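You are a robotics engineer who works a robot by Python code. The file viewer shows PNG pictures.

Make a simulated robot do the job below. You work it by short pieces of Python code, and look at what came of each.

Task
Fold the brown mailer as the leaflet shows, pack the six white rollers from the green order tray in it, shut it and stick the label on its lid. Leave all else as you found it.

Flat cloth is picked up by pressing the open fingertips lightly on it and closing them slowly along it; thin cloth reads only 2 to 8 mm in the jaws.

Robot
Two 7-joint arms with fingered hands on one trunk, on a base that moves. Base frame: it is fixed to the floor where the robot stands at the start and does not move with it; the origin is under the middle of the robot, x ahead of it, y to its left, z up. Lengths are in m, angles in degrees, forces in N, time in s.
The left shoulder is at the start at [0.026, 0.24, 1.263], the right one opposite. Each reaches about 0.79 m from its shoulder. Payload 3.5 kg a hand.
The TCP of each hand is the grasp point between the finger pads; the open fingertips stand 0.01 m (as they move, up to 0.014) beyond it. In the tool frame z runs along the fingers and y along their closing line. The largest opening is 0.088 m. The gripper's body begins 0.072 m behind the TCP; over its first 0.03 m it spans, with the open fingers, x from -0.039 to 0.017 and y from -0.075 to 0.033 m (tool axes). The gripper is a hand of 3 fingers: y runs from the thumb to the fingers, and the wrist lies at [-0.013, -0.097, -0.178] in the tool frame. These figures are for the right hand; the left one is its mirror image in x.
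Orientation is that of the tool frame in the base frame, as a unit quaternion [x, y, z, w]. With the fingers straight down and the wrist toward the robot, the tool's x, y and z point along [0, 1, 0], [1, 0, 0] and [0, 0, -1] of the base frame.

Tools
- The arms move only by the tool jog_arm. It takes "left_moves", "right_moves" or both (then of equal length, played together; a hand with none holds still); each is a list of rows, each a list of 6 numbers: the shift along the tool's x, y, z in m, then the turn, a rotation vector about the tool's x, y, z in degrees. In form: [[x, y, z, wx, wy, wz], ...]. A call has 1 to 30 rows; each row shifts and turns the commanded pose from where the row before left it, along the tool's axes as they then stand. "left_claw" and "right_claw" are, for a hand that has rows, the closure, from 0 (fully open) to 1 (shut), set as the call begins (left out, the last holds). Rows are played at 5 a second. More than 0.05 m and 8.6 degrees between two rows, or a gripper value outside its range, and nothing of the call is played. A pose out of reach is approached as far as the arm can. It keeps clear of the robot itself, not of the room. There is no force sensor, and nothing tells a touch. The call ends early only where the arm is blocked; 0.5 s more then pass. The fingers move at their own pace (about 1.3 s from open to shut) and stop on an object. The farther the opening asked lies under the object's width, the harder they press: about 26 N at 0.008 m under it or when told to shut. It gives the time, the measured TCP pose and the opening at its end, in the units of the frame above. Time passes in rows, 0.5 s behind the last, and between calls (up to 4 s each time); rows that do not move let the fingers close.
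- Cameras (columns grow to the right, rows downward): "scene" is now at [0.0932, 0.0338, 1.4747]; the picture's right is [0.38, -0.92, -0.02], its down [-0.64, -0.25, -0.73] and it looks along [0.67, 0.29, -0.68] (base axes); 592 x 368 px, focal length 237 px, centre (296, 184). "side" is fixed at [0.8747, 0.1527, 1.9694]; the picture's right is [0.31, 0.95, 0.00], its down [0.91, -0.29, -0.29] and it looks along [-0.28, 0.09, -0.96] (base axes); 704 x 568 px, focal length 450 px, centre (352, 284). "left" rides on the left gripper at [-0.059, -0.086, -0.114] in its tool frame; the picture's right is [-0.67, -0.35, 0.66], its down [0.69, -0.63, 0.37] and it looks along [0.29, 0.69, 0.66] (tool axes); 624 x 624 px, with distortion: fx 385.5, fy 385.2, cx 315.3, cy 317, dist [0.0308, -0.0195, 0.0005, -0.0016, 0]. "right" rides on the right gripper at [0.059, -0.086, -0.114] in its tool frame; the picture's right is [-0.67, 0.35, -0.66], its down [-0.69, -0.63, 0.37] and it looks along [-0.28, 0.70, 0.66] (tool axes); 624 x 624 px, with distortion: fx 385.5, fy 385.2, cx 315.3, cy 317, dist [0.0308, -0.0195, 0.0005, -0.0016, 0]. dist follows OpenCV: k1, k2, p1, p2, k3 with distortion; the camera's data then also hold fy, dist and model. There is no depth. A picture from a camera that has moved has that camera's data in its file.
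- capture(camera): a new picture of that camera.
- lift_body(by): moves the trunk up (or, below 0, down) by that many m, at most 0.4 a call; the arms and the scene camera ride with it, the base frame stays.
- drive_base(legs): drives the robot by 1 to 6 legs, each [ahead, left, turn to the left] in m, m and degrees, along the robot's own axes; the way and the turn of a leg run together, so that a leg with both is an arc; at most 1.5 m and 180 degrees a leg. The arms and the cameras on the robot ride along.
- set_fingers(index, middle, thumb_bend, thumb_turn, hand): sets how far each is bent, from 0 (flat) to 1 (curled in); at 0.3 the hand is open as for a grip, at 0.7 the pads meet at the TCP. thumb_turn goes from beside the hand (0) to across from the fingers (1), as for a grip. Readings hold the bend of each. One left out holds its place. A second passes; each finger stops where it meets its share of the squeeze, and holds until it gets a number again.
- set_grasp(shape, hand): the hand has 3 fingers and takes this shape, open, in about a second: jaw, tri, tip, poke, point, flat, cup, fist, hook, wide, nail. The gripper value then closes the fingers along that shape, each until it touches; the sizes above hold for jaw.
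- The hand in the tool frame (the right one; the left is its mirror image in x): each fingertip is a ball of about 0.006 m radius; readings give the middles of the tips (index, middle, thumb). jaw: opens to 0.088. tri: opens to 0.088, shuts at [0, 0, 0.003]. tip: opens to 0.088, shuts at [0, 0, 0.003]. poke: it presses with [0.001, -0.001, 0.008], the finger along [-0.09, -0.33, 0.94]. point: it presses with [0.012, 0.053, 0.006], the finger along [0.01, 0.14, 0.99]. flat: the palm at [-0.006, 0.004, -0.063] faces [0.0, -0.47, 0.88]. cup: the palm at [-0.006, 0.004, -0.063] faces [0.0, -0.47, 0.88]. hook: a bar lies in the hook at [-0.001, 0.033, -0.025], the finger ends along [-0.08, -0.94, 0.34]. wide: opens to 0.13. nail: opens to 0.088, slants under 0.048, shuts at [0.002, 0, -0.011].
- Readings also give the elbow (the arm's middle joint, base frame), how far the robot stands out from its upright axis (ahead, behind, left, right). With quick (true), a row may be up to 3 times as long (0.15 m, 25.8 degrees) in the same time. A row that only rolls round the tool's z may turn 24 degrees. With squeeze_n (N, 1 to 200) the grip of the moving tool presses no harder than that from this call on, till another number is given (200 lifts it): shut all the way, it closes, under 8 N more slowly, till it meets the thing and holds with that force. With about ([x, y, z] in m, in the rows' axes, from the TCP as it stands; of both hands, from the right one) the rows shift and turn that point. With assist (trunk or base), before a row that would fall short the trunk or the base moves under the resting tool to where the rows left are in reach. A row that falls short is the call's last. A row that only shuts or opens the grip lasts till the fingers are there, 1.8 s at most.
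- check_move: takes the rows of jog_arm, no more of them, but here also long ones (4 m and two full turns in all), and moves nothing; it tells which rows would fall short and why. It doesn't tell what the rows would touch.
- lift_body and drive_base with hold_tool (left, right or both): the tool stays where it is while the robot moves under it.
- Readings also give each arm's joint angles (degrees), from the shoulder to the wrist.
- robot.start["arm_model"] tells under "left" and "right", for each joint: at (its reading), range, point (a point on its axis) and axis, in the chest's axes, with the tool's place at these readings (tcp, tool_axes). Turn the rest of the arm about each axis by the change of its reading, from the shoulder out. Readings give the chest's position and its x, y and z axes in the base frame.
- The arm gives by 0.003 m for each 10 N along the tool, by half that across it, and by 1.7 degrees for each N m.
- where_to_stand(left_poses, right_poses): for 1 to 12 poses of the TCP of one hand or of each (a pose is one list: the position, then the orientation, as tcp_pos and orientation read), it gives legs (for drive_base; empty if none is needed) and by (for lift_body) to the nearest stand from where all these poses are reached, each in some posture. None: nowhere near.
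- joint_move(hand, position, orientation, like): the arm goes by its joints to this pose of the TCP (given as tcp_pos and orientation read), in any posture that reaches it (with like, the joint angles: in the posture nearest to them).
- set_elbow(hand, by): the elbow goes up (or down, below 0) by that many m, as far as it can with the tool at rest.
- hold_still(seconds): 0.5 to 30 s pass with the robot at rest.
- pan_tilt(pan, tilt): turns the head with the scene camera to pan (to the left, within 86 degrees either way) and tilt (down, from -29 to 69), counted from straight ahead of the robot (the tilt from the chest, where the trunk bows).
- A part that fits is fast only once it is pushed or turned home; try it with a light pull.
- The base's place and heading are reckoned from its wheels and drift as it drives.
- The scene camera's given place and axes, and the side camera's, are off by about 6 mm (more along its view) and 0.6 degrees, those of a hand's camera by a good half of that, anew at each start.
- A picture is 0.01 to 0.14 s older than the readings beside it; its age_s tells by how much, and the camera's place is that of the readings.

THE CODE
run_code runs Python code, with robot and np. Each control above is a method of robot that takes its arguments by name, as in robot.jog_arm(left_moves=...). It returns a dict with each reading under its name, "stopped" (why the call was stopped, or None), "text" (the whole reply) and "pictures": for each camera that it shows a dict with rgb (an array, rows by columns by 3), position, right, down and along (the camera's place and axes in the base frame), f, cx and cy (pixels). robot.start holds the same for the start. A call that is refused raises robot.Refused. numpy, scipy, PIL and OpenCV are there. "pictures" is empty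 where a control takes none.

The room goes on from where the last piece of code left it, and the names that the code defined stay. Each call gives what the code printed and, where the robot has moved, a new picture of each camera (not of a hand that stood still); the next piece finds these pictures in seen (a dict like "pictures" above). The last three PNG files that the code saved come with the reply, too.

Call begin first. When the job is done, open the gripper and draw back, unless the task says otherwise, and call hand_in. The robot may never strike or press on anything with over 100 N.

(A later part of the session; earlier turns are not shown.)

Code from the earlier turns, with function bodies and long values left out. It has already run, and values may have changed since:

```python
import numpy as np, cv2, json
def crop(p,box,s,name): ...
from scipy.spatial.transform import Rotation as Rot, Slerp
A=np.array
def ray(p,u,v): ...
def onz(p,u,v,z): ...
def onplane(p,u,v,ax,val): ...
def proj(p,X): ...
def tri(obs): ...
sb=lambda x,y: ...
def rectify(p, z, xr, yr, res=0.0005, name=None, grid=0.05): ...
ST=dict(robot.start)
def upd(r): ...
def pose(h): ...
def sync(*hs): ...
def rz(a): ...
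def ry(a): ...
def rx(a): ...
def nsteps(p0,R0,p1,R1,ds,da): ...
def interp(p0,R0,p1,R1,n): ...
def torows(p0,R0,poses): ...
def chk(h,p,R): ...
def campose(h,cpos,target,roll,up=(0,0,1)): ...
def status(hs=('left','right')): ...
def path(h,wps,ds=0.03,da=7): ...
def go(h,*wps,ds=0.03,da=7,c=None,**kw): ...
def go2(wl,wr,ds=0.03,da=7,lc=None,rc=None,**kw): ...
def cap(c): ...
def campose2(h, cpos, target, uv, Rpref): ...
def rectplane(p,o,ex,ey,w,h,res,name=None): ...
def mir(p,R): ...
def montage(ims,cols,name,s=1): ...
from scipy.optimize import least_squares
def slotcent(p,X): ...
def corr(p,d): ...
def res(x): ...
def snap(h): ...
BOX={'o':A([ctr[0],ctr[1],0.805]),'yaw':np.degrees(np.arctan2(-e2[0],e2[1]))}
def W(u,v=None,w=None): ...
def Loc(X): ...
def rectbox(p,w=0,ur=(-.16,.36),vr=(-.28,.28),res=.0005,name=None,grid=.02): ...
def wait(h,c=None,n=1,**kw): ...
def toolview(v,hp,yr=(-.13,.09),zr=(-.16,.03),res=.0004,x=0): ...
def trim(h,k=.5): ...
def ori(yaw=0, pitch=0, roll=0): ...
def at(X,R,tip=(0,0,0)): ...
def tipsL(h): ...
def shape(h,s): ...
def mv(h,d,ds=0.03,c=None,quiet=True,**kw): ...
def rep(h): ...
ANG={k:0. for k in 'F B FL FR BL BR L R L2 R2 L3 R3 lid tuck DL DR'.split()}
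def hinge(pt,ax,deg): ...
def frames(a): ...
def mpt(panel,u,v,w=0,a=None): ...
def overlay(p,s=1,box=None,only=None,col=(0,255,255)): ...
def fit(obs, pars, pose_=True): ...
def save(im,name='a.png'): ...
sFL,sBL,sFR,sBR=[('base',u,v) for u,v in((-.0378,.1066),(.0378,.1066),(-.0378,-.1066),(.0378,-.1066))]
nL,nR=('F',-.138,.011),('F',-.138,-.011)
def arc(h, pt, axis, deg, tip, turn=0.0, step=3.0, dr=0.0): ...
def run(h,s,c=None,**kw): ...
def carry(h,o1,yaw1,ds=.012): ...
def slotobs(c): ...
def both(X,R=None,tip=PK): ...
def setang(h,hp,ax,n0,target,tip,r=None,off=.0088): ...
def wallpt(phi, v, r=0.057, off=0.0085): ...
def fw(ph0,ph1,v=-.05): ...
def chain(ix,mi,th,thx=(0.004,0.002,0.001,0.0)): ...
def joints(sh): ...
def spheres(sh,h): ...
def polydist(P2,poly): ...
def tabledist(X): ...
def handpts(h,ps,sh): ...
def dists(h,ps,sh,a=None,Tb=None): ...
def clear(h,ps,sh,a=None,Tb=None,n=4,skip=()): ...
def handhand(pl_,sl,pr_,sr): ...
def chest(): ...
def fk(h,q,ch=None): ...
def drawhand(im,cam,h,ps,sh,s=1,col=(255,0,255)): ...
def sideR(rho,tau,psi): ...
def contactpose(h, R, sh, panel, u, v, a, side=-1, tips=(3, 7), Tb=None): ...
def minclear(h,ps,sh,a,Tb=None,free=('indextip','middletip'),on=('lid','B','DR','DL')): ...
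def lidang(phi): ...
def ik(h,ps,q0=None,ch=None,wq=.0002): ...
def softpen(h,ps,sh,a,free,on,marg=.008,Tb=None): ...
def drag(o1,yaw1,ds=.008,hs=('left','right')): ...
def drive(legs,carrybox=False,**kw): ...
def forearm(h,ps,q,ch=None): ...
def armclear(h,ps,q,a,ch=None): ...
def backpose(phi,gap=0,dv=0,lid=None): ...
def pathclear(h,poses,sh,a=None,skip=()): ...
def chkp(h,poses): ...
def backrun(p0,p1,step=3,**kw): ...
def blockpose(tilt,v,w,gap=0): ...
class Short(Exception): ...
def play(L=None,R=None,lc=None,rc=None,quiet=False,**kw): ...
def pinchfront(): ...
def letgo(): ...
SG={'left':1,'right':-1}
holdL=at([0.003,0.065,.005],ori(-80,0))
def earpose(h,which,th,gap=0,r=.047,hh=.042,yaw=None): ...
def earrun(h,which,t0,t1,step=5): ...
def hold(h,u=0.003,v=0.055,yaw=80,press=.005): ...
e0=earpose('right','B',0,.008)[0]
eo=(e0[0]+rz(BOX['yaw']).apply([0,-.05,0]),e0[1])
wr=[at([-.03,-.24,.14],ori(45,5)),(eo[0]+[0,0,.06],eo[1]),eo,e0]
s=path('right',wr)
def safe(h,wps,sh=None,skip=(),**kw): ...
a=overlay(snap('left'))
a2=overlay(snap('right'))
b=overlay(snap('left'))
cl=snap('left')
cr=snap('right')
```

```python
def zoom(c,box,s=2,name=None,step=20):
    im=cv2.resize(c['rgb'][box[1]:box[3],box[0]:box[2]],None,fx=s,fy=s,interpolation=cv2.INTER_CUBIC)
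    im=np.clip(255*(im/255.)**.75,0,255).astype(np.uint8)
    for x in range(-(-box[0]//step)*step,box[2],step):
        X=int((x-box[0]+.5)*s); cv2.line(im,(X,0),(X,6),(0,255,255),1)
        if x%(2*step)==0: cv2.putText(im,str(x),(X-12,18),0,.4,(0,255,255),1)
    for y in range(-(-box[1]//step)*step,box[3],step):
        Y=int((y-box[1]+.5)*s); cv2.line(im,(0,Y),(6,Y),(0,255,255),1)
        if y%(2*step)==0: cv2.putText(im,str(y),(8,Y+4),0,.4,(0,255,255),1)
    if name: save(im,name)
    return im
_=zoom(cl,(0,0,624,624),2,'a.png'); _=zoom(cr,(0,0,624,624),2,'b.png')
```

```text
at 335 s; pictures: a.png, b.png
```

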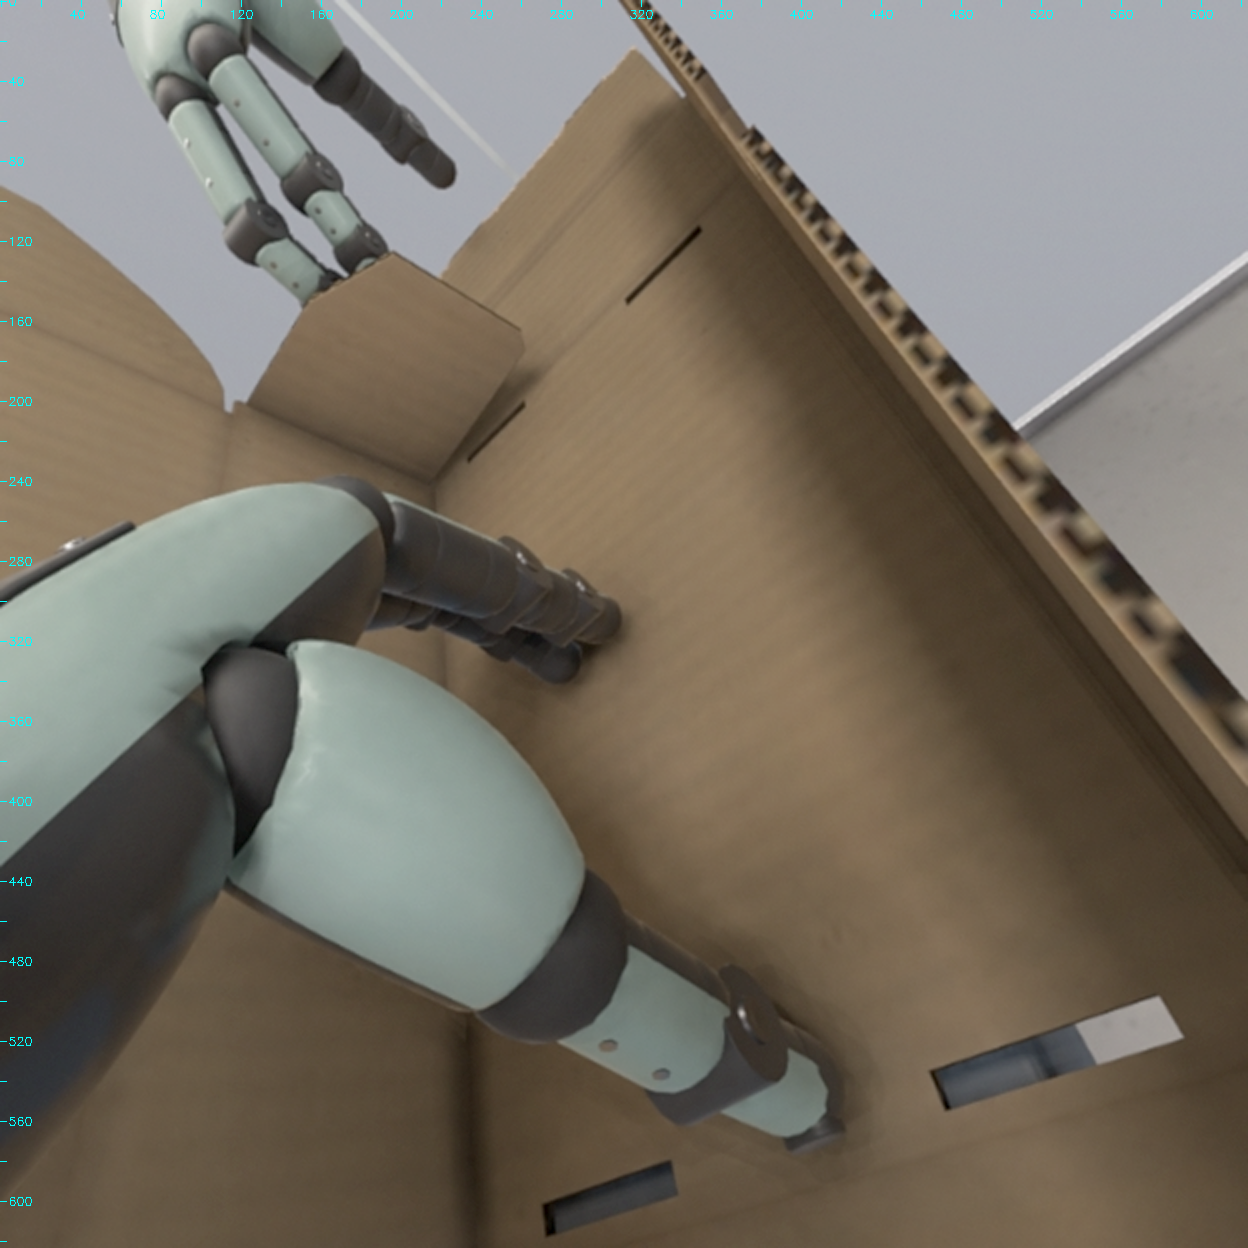

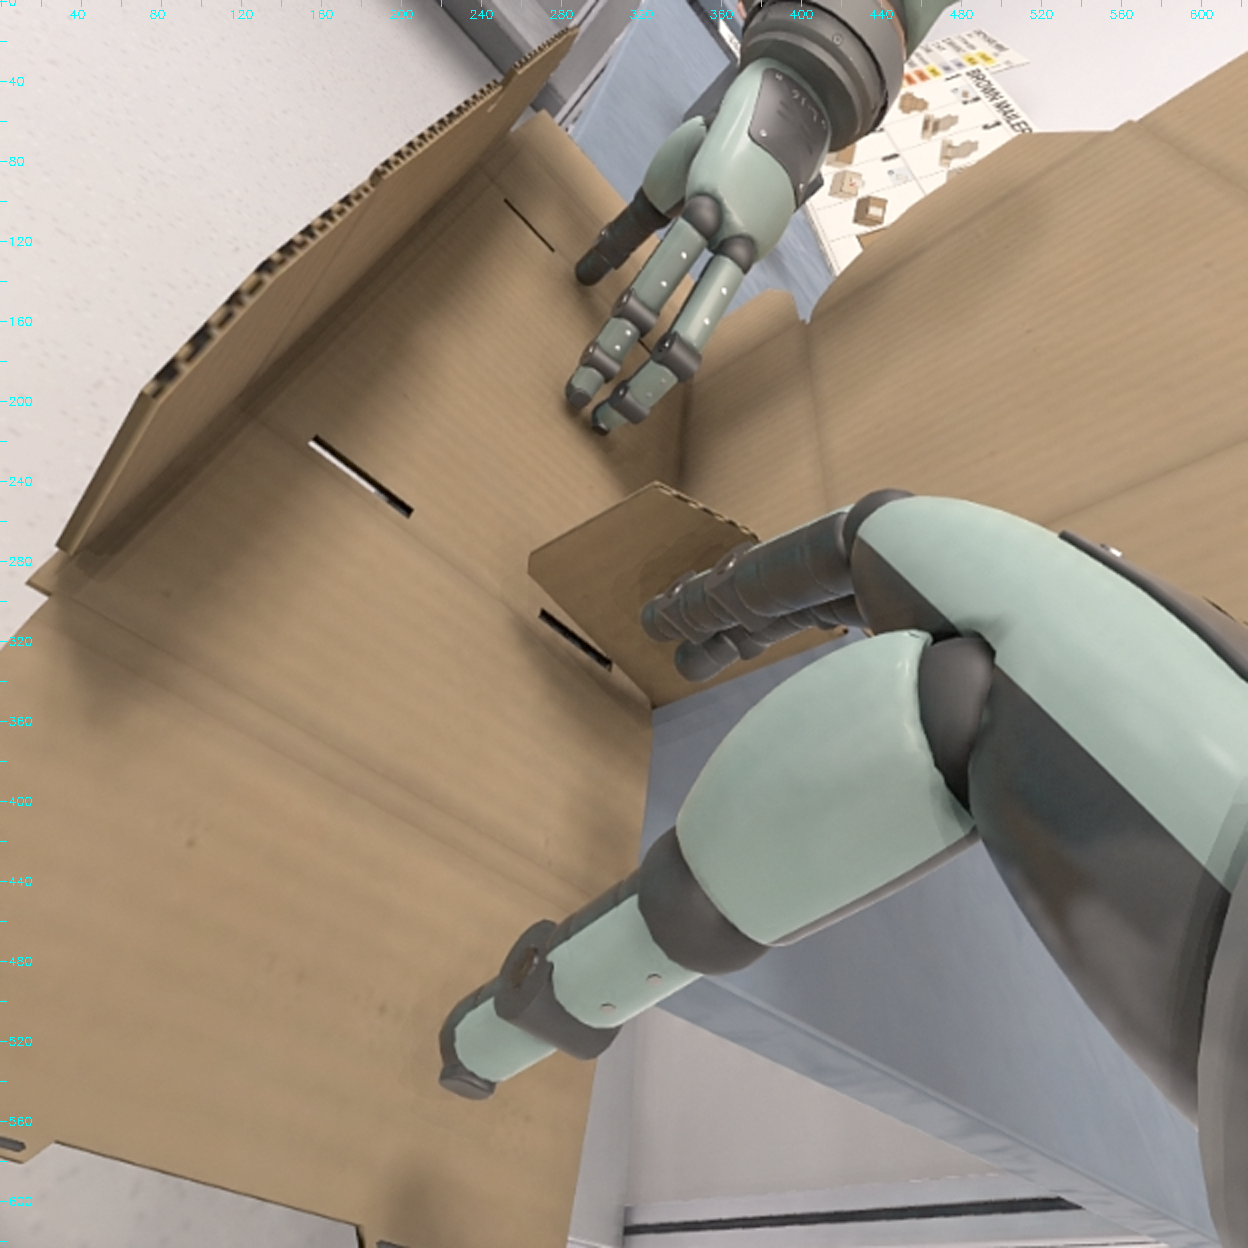

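```python
def fit(obs,pars,pose_=True,s=1,off=(0,0),sig=(.0015,.004)):
    o0=BOX['o'].copy(); cams=[]
    for c,m,px in obs:
        if not any(c is k for k in cams): cams.append(c)
    idx=[[i for i,k in enumerate(cams) if k is c][0] for c,m,px in obs]; n=3+len(pars)
    PX=[(A(px,float)+.5)/s-.5+off for c,m,px in obs]
    def setx(x):
        if pose_: BOX['o']=A([x[0],x[1],o0[2]]); BOX['yaw']=x[2]
        for k,val in zip(pars,x[3:n]): ANG[k]=float(val)
    x0=np.r_[o0[0],o0[1],BOX['yaw'],[ANG[k] for k in pars],np.zeros(6*len(cams))]
    sg=np.tile([sig[0]]*3+[sig[1]]*3,len(cams))
    def f(x):
        setx(x); cc=[corr(c,x[n+6*i:n+6*i+6]) for i,c in enumerate(cams)]; T=frames(ANG)
        return np.r_[np.concatenate([proj(cc[i],W((T[m[0]]@A([m[1],m[2],m[3] if len(m)>3 else 0,1]))[:3]))[0]-px for i,(c,m,_),px in zip(idx,obs,PX)])/1.2,(x-x0)[:n]*A([20,20,.02]+[.01]*len(pars)),x[n:]/sg]
    r=least_squares(f,x0,x_scale=np.r_[.001,.001,1,[1]*len(pars),sg]); setx(r.x)
    sd_=np.sqrt(np.diag(np.linalg.inv(r.jac.T@r.jac)))
    print('box',BOX['o'],round(BOX['yaw'],2),{k:'%.1f±%.1f'%(ANG[k],e) for k,e in zip(pars,sd_[3:n])},'res',(r.fun[:2*len(obs)]*1.2).round(1))
    for i,c in enumerate(cams): c.update(corr(c,r.x[n+6*i:n+6*i+6])); print('  cam',(r.x[n+6*i:n+6*i+3]*1000).round(1),np.degrees(r.x[n+6*i+3:n+6*i+6]).round(2))
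T_=-.0025
fit([(cl,sFL,(1057,1053)),(cl,sBL,(610,1198)),(cl,sFR,(663,265)),(cl,sBR,(496,432)),(cl,('BR',.121,-.177),(391,255)),(cl,('BR',.078,-.177),(521,333)),(cl,('B',.139,-.110),(236,403)),(cl,('R3',-.0655,-.252),(635,50)),
     (cr,sFR,(360,476)),(cr,sBR,(575,640)),(cr,sFL,(529,225)),(cr,('BR',.121,-.177,T_),(656,485)),(cr,('BR',.078,-.177,T_),(531,553)),(cr,('FR',-.121,-.177),(156,399)),(cr,('FL',-.121,.177),(579,29)),(cr,('R',-.0725,-.180),(27,582)),(cr,('lid',.277,.102),(1131,121))],['F','B','BR','lid'],s=2)
montage([overlay(cl,1.2),overlay(cr,1.2)],2,'a.png')
```

```text
box [ 0.5582 -0.2058  0.8025] 1.47 {'F': '88.8±0.5', 'B': '80.5±0.3', 'BR': '91.1±0.6', 'lid': '0.5±0.7'} res [-1.3 -0.5  1.4  0.7  0.5  0.7  1.   0.8 -1.3 -0.1  0.8  0.7  0.7 -0.9 -0.8 -1.4  0.2  0.3 -0.  -0.5  0.  -2.7  1.4 -0.6 -1.7  0.8 -1.   1.2 -3.8
  3.5  1.5 -1.8  1.5 -0.4]
  cam [0.7 0.1 3.4] [ 0.21  0.13 -0.12]
  cam [-1.8 -1.   2. ] [-0.02 -0.08 -0.41]
at 335 s; pictures: a.png
```

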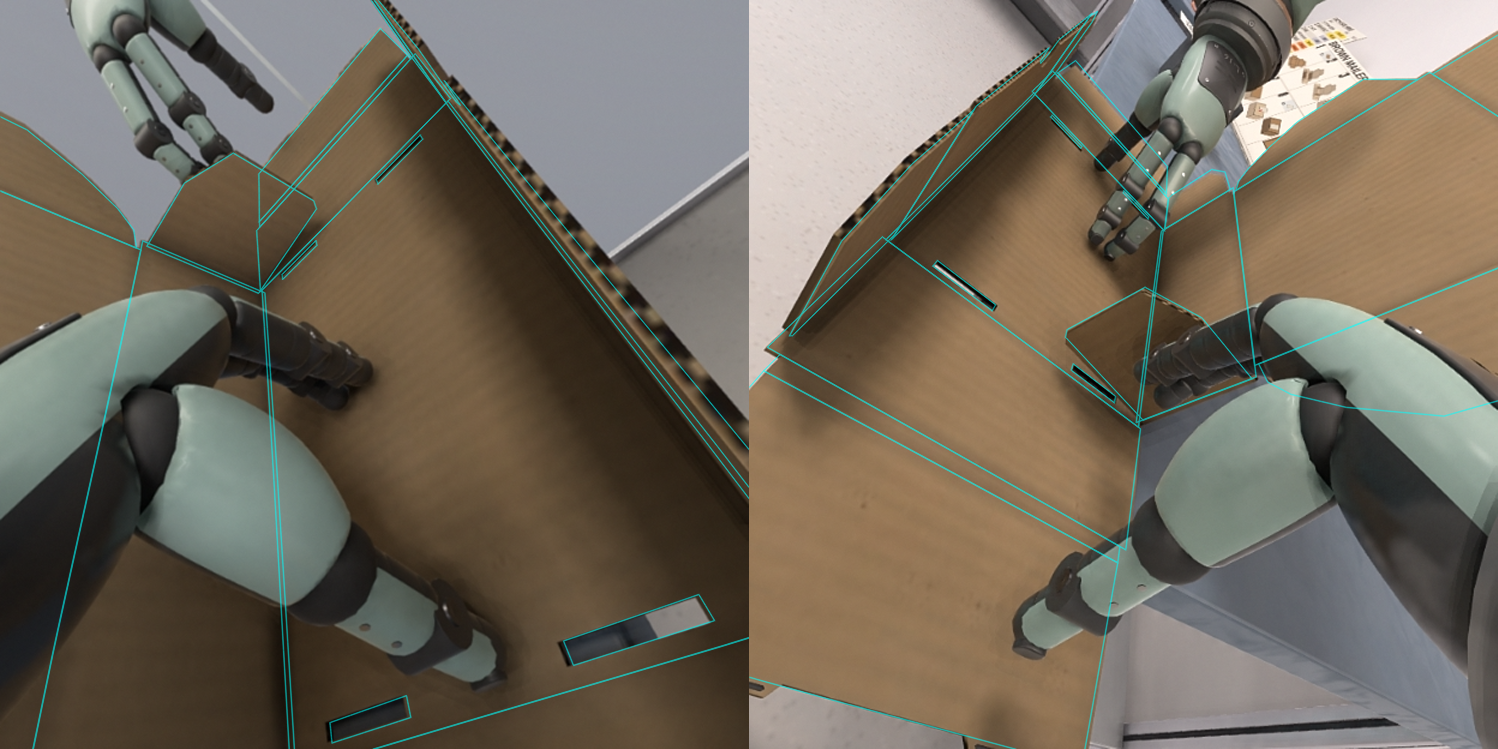

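```python
mv('right',[0,-.03,0])
r=upd(robot.lift_body(by=-0.03,hold_tool='both')); print(r['stopped'],r['chest position']); status()
def lidpose(h,B,gap=0,yaw=80,pitch=45,uf=.205,vf=.135):
    s=SG[h]; k='DL' if s>0 else 'DR'; a=dict(ANG,B=B,lid=0)
    p,R=contactpose(h,ori(-s*yaw,pitch),0,k,uf,s*vf,a); n=rz(BOX['yaw']).apply(frames(a)[k][:3,2])
    return (p-n*gap,R),a
for yaw,pitch in((90,45),(100,45),(100,30),(110,40)):
  for B in(80,100):
    ps,a=lidpose('right',B,0,yaw,pitch); q,e,el=ik('right',ps); print(yaw,pitch,B,clear('right',ps,0,a,n=4),q.round(),round(e,3))
```

```text
None [0.0902, -0.1997, 1.1848]
left p [ 0.5649 -0.1514  0.8126] err mm [1.9 0.1 5.1] rot [-0.7 -0.3  0.2] w 0.0824 J [37.4, 22.0, -31.2, 87.9, 82.7, -85.1, -13.7]
right p [ 0.5939 -0.4184  0.8442] err mm [ 0.6 -1.5  2. ] rot [ 0.2 -0.2 -0.3] w 0.0879 J [35.7, 42.7, -22.4, 80.1, 114.8, -87.0, -39.5]
90 45 80 index-DR:-5 indextip-DR:-0 middle-DR:9 middletip-DR:13 [  64.   24.   -2.   11.  144. -122.  -68.] 0.01
90 45 100 index-DR:-0 indextip-DR:0 middletip-DR:13 middle-DR:16 [  45.   28.   -7.   47.  149. -114.  -56.] 0.0
100 45 80 index-DR:-1 indextip-DR:0 middle-DR:12 middletip-DR:12 [  66.   23.    2.   11.  142. -132.  -63.] 0.039
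100 45 100 indextip-DR:0 index-DR:2 middletip-DR:12 middle-DR:17 [  64.   23.   10.   11.  141. -141.  -57.] 0.003
100 30 80 index-DR:-3 indextip-DR:0 middle-DR:11 middletip-DR:13 [  71.   24.   -2.   11.  130. -127.  -64.] 0.018
100 30 100 indextip-DR:0 index-DR:1 middletip-DR:12 middle-DR:16 [  55.   31.  -17.   43.  147. -122.  -52.] 0.0
110 40 80 indextip-DR:0 index-DR:0 middletip-DR:12 middle-DR:12 [  69.   23.    0.   11.  141. -140.  -59.] 0.059
110 40 100 indextip-DR:0 index-DR:3 middletip-DR:12 middle-DR:17 [  68.   23.    6.   11.  144. -150.  -52.] 0.022
at 337 s; pictures: scene, right, side
```

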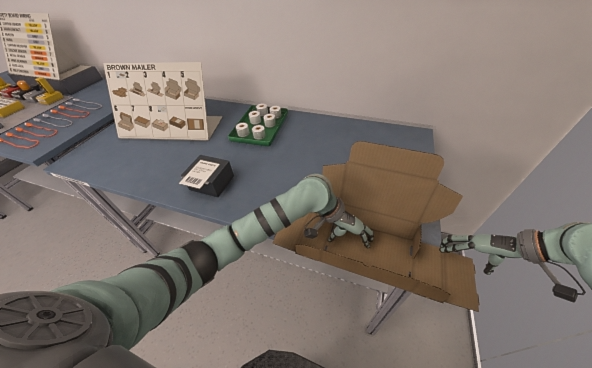

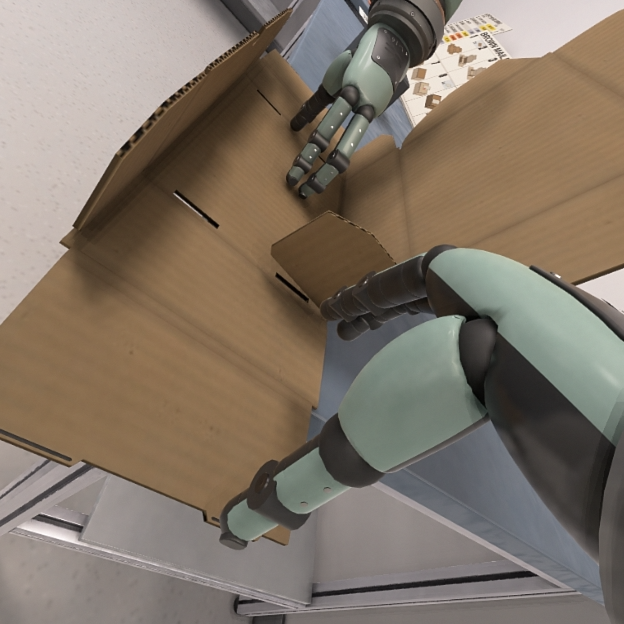

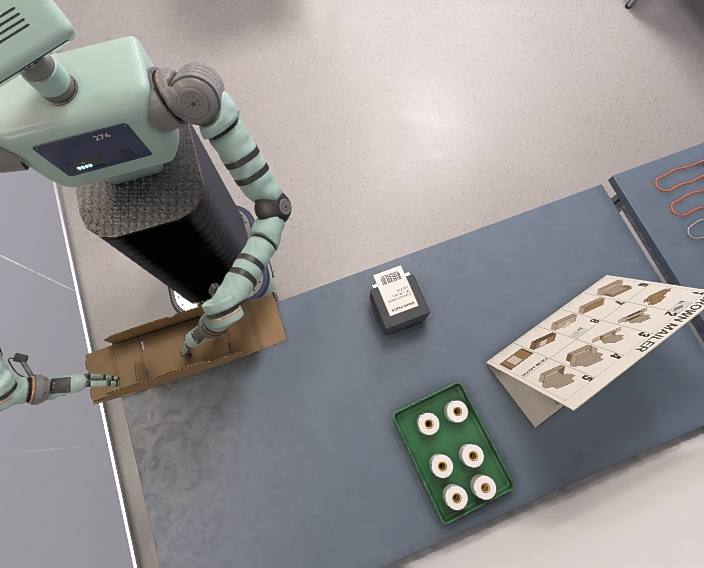

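```python
def sidepose(h,B,gap=0,uf=.185,vf=.10,rho=15,tau=5,psi=12,c=.45,panel='lid'):
    s=SG[h]; a=dict(ANG,B=B); R=sideR(rho,tau,psi)
    if s>0:
        Rb=rz(BOX['yaw']); R=Rb*Rot.from_matrix(np.diag([1,-1,1.])@(Rb.inv()*R).as_matrix()@np.diag([-1,1,1.]))
    p,R=contactpose(h,R,c,panel,uf,s*vf,a); n=rz(BOX['yaw']).apply(frames(a)[panel][:3,2]); return (p-n*gap,R),a
for B in(80,95):
    ps,a=sidepose('right',B); q,e,el=ik('right',ps); print(B,clear('right',ps,.45,a,n=5),q.round(),round(e,3),el.round(2))
p1=sidepose('right',80.5,.008)[0]; p0=(p1[0]+rz(BOX['yaw']).apply([0,-.085,0]),p1[1])
w=[at([0.03,-.24,.10],ori(70,10)),p0,p1]; s=path('right',w); print(pathclear('right',s,.45),chkp('right',s))
```

```text
80 middletip-lid:0 middletip-DR:0 indextip-lid:0 indextip-DR:1 palm-DR:7 [ 35.  37. -28.  75. 134. -54.  33.] 0.0 [ 0.31 -0.59  0.98]
95 middletip-lid:0 middletip-DR:0 indextip-lid:4 indextip-DR:4 middle-DR:9 [ 31.  41. -29.  84. 133. -49.  34.] 0.0 [ 0.28 -0.61  0.98]
middletip-lid:8 at 20/21 every row is in reach
at 337 s; pictures: scene, side
```

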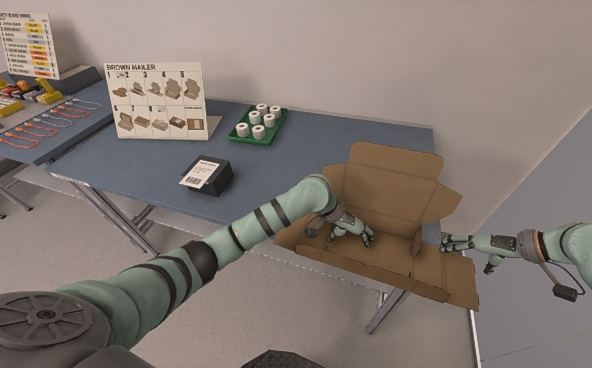

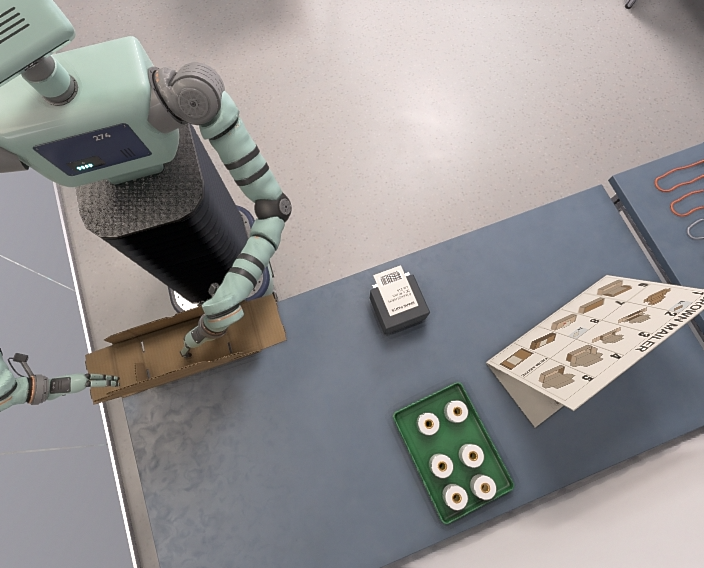

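```python
go('right',*w[:2],c=.45); trim('right'); go('right',p1,ds=.015,quiet=True)
a0=snap('left'); r0=snap('right')
run('right',[sidepose('right',B)[0] for B in np.linspace(80.5,95,8)],quiet=True); a1=snap('left')
run('right',[sidepose('right',B)[0] for B in np.linspace(95,76,10)],quiet=True); a2=snap('left'); r2=snap('right')
montage([zoom(x,(0,60,320,300),2) for x in(a0,a1,a2)],2,'a.png'); montage([overlay(r0),overlay(r2)],2,'b.png')
```

```text
right p [ 0.6425 -0.3999  0.9235] err mm [ 2.2 -2.7  1.6] rot [-0.   0.1 -0.2] w 0.0489 J [34.4, 41.7, -20.4, 66.6, 143.3, -68.6, 31.5]
at 347 s; pictures: scene, right, side, a.png, b.png
```

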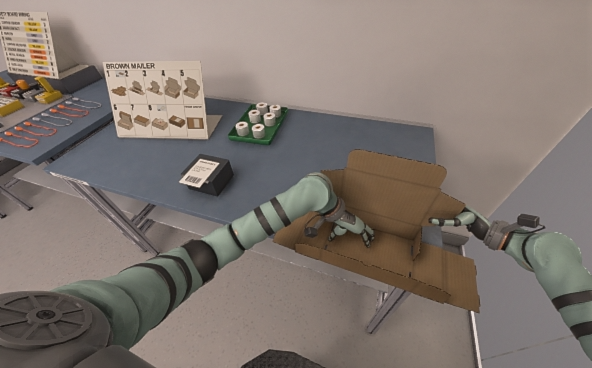

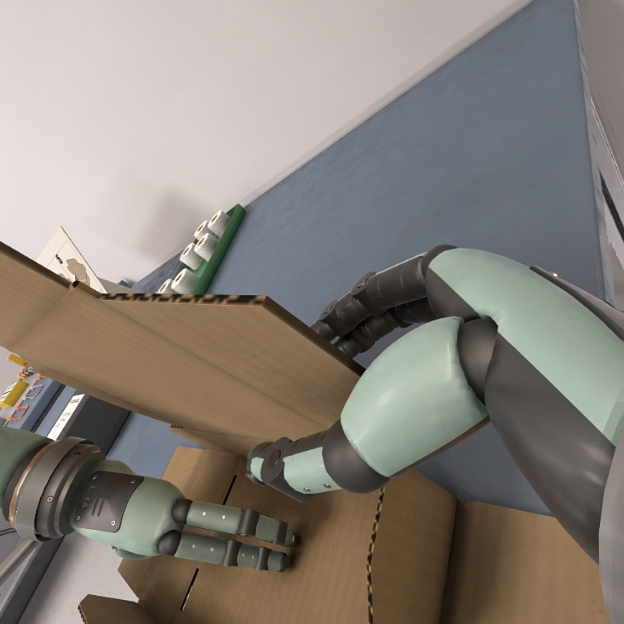

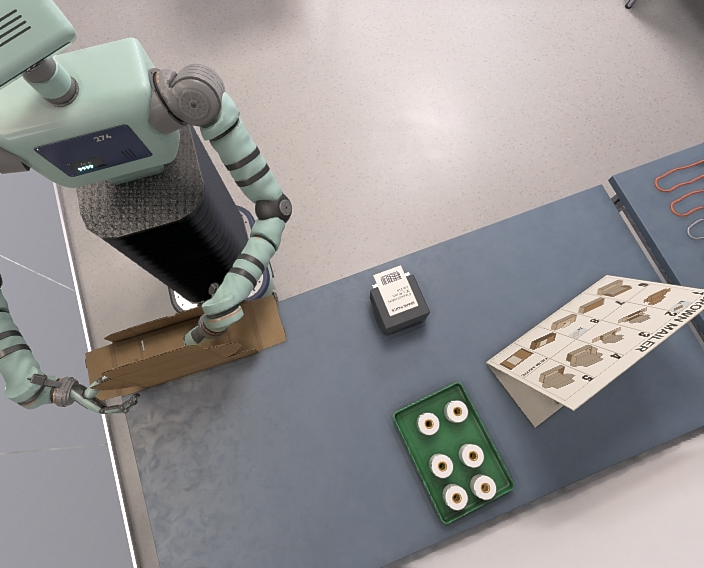

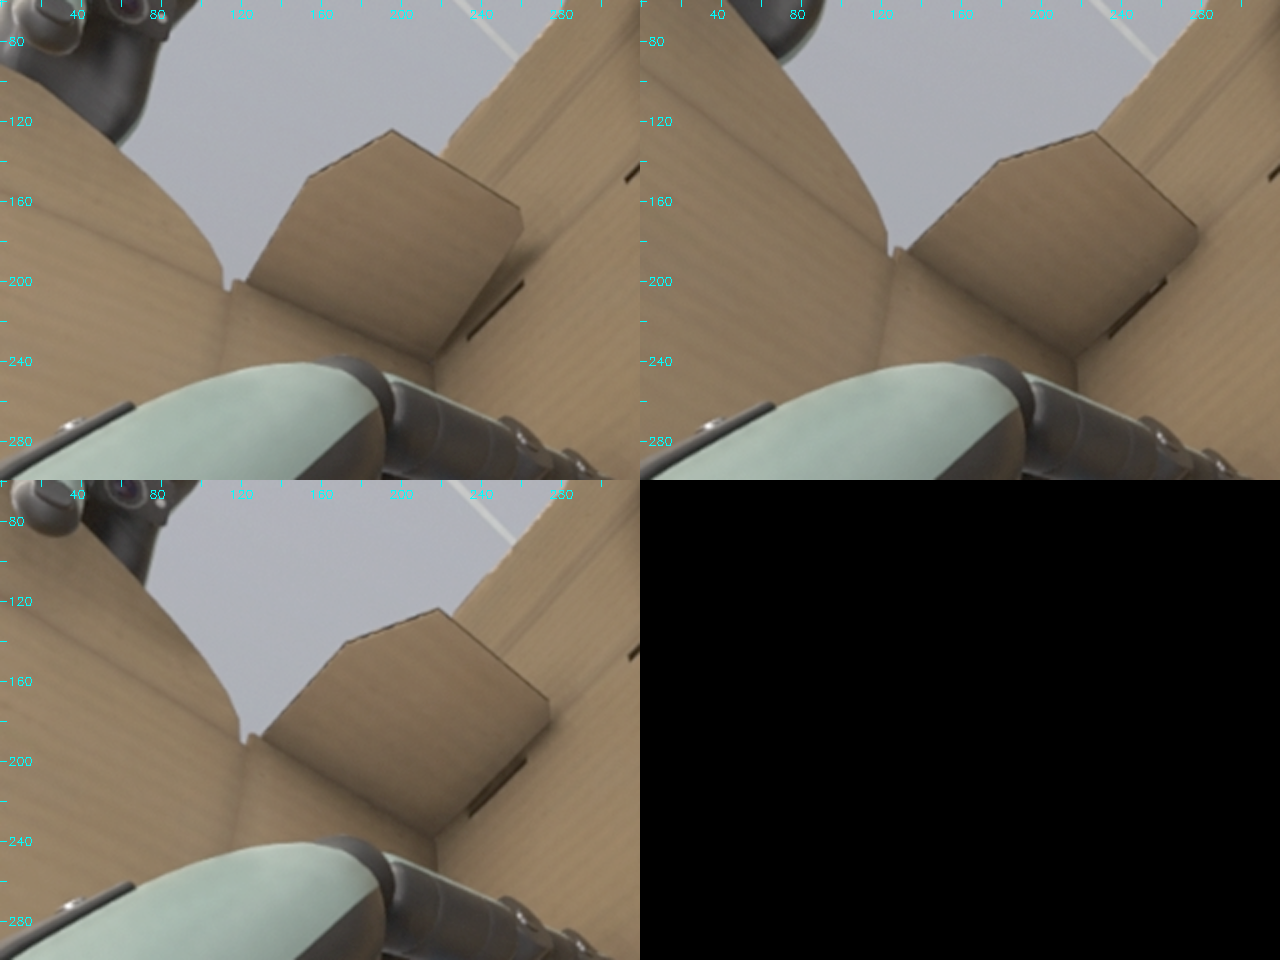

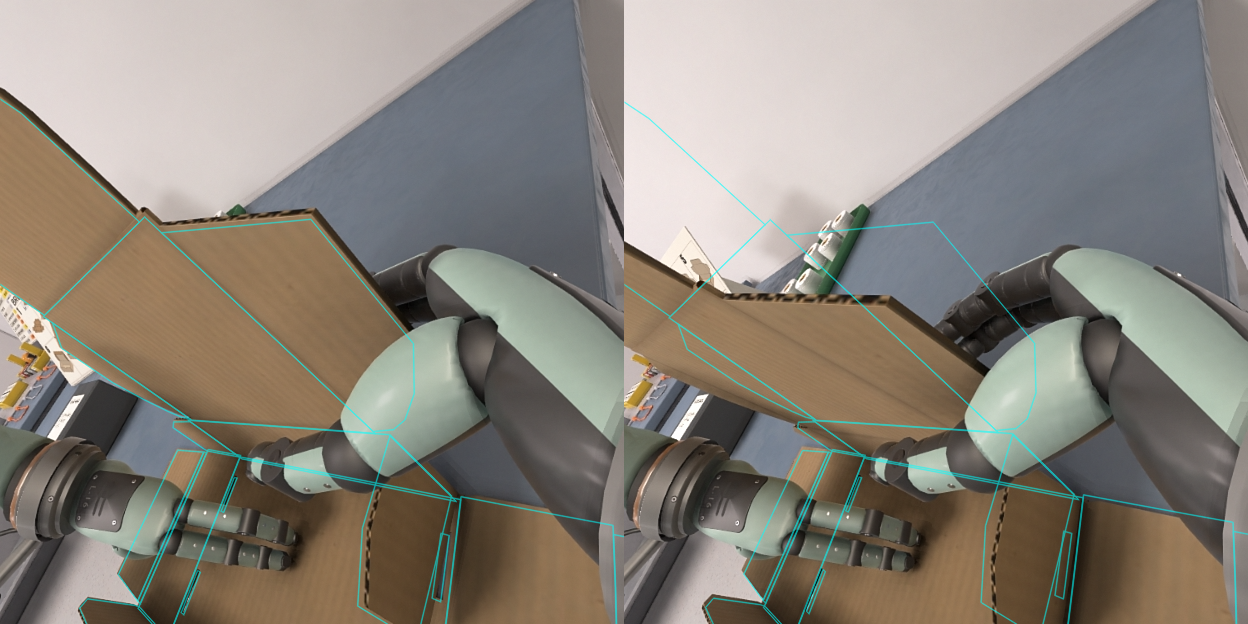

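```python
ANG.update(B=89.5,lid=1.5)
mv('right',[0,-.085,0])
e0=earpose('right','F',0,.010)[0]
safe('right',[at([-.02,-.25,.12],ori(70,10)),(e0[0]+[0,0,.06],e0[1])],0,c=0); trim('right'); print(ST['right_elbow'])
go('right',e0,ds=.015)
earrun('right','F',0,130); rep('right'); ANG['FR']=130; b=overlay(snap('left'))
earrun('right','F',130,70); ANG['FR']=90; cl=snap('left'); cr=snap('right')
montage([b,overlay(cl),overlay(cr)],3,'a.png',.85)
```

```text
clear indextip-DR:24 at 5/19
right p [ 0.4497 -0.4121  0.9003] err mm [-1.2  0.3  1.9] rot [ 0.5 -0.3 -0.1] w 0.087 J [11.3, 54.4, -9.8, 122.3, 110.8, -83.4, -17.9]
[0.1915, -0.6776, 1.0037]
right p [ 0.4512 -0.4116  0.8388] err mm [0.3 0.8 0.4] rot [-0.1 -0.3 -0.1] w 0.087 J [8.1, 47.8, -12.7, 115.9, 104.2, -81.6, -26.7]
r cmd [ -35.3 -137.4   37.3] err [-0.1 -0.8 -1.1] tips [[-36.0, -91.5, 40.3], [-20.6, -87.9, 40.8], [-39.9, -187.8, 28.8]] bend [0.32, 0.28, 0.3, 0.97]
at 363 s; pictures: scene, right, side, a.png
```

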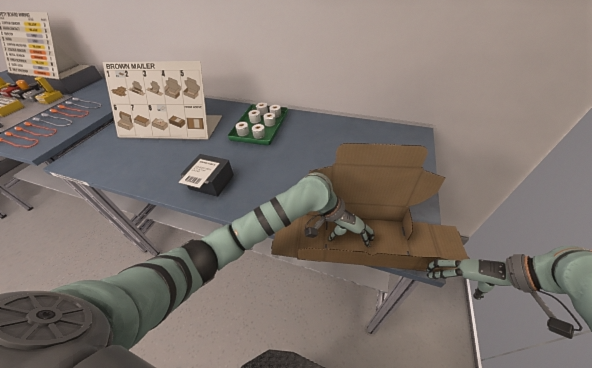

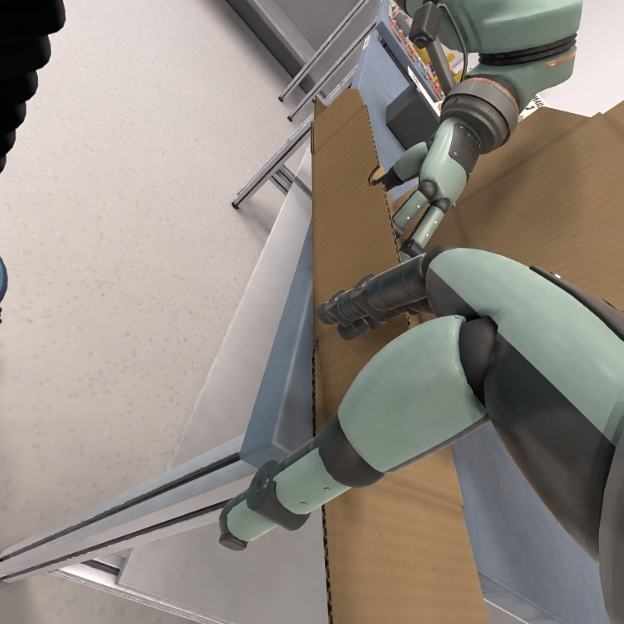

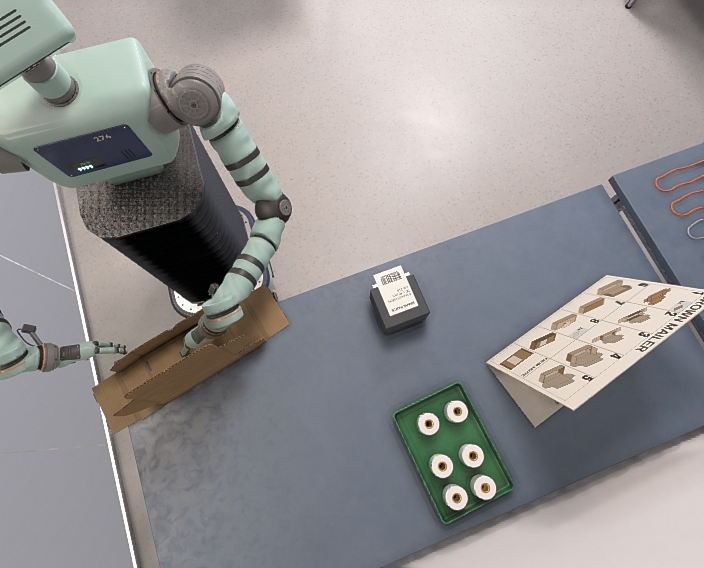

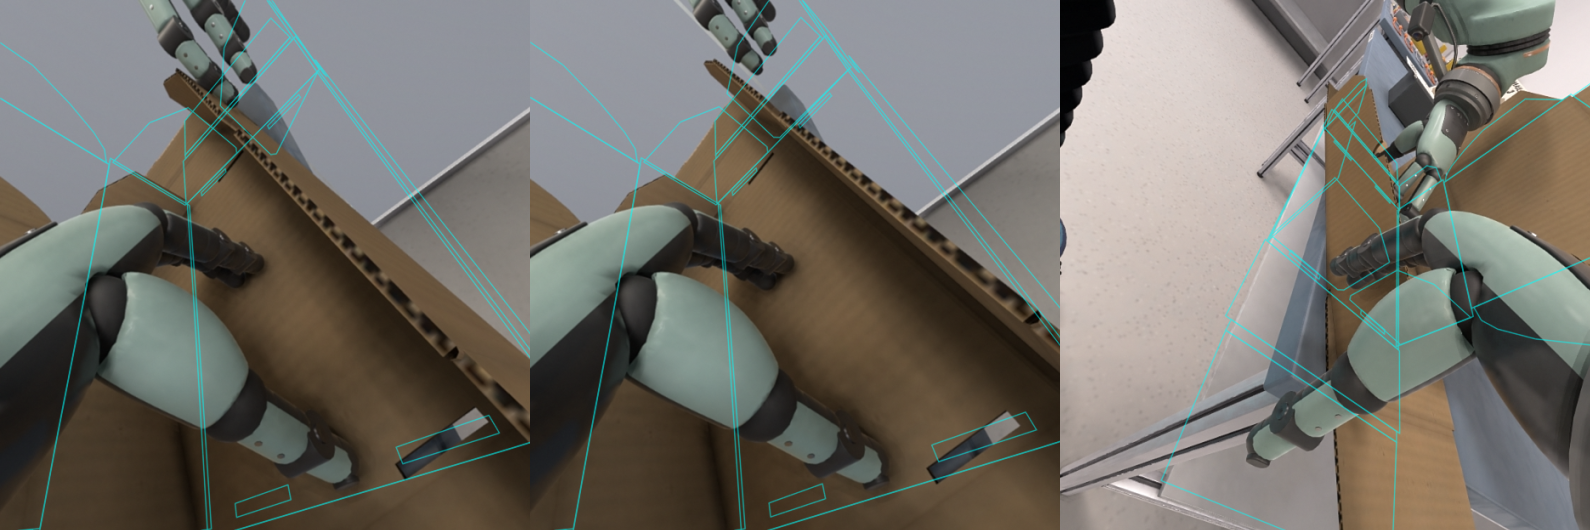

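```python
rep('left')
mv('right',[-.015,-.01,0]); mv('right',[0,0,.07])
go('right',at([0.0,-.20,.17],ori(60,0))); trim('right')
cl=snap('left'); cr=snap('right')
_=zoom(cl,(0,0,624,624),2,'a.png'); _=zoom(cr,(0,0,624,624),2,'b.png')
```

```text
l cmd [ 6.2 54.2  5. ] err [ 1.  -0.2  3.8] tips [[12.7, 6.1, 6.3], [26.9, 7.0, 6.6], [-2.7, 103.1, 6.6]] bend [0.31, 0.3, 0.34, 0.97]
right p [ 0.5654 -0.4056  0.9709] err mm [ 2.1  0.2 -1.6] rot [-0.1 -0.1  0.2] w 0.087 J [41.3, 56.5, -22.7, 108.5, 107.4, -89.5, 7.9]
at 366 s; pictures: scene, right, side, a.png, b.png
```

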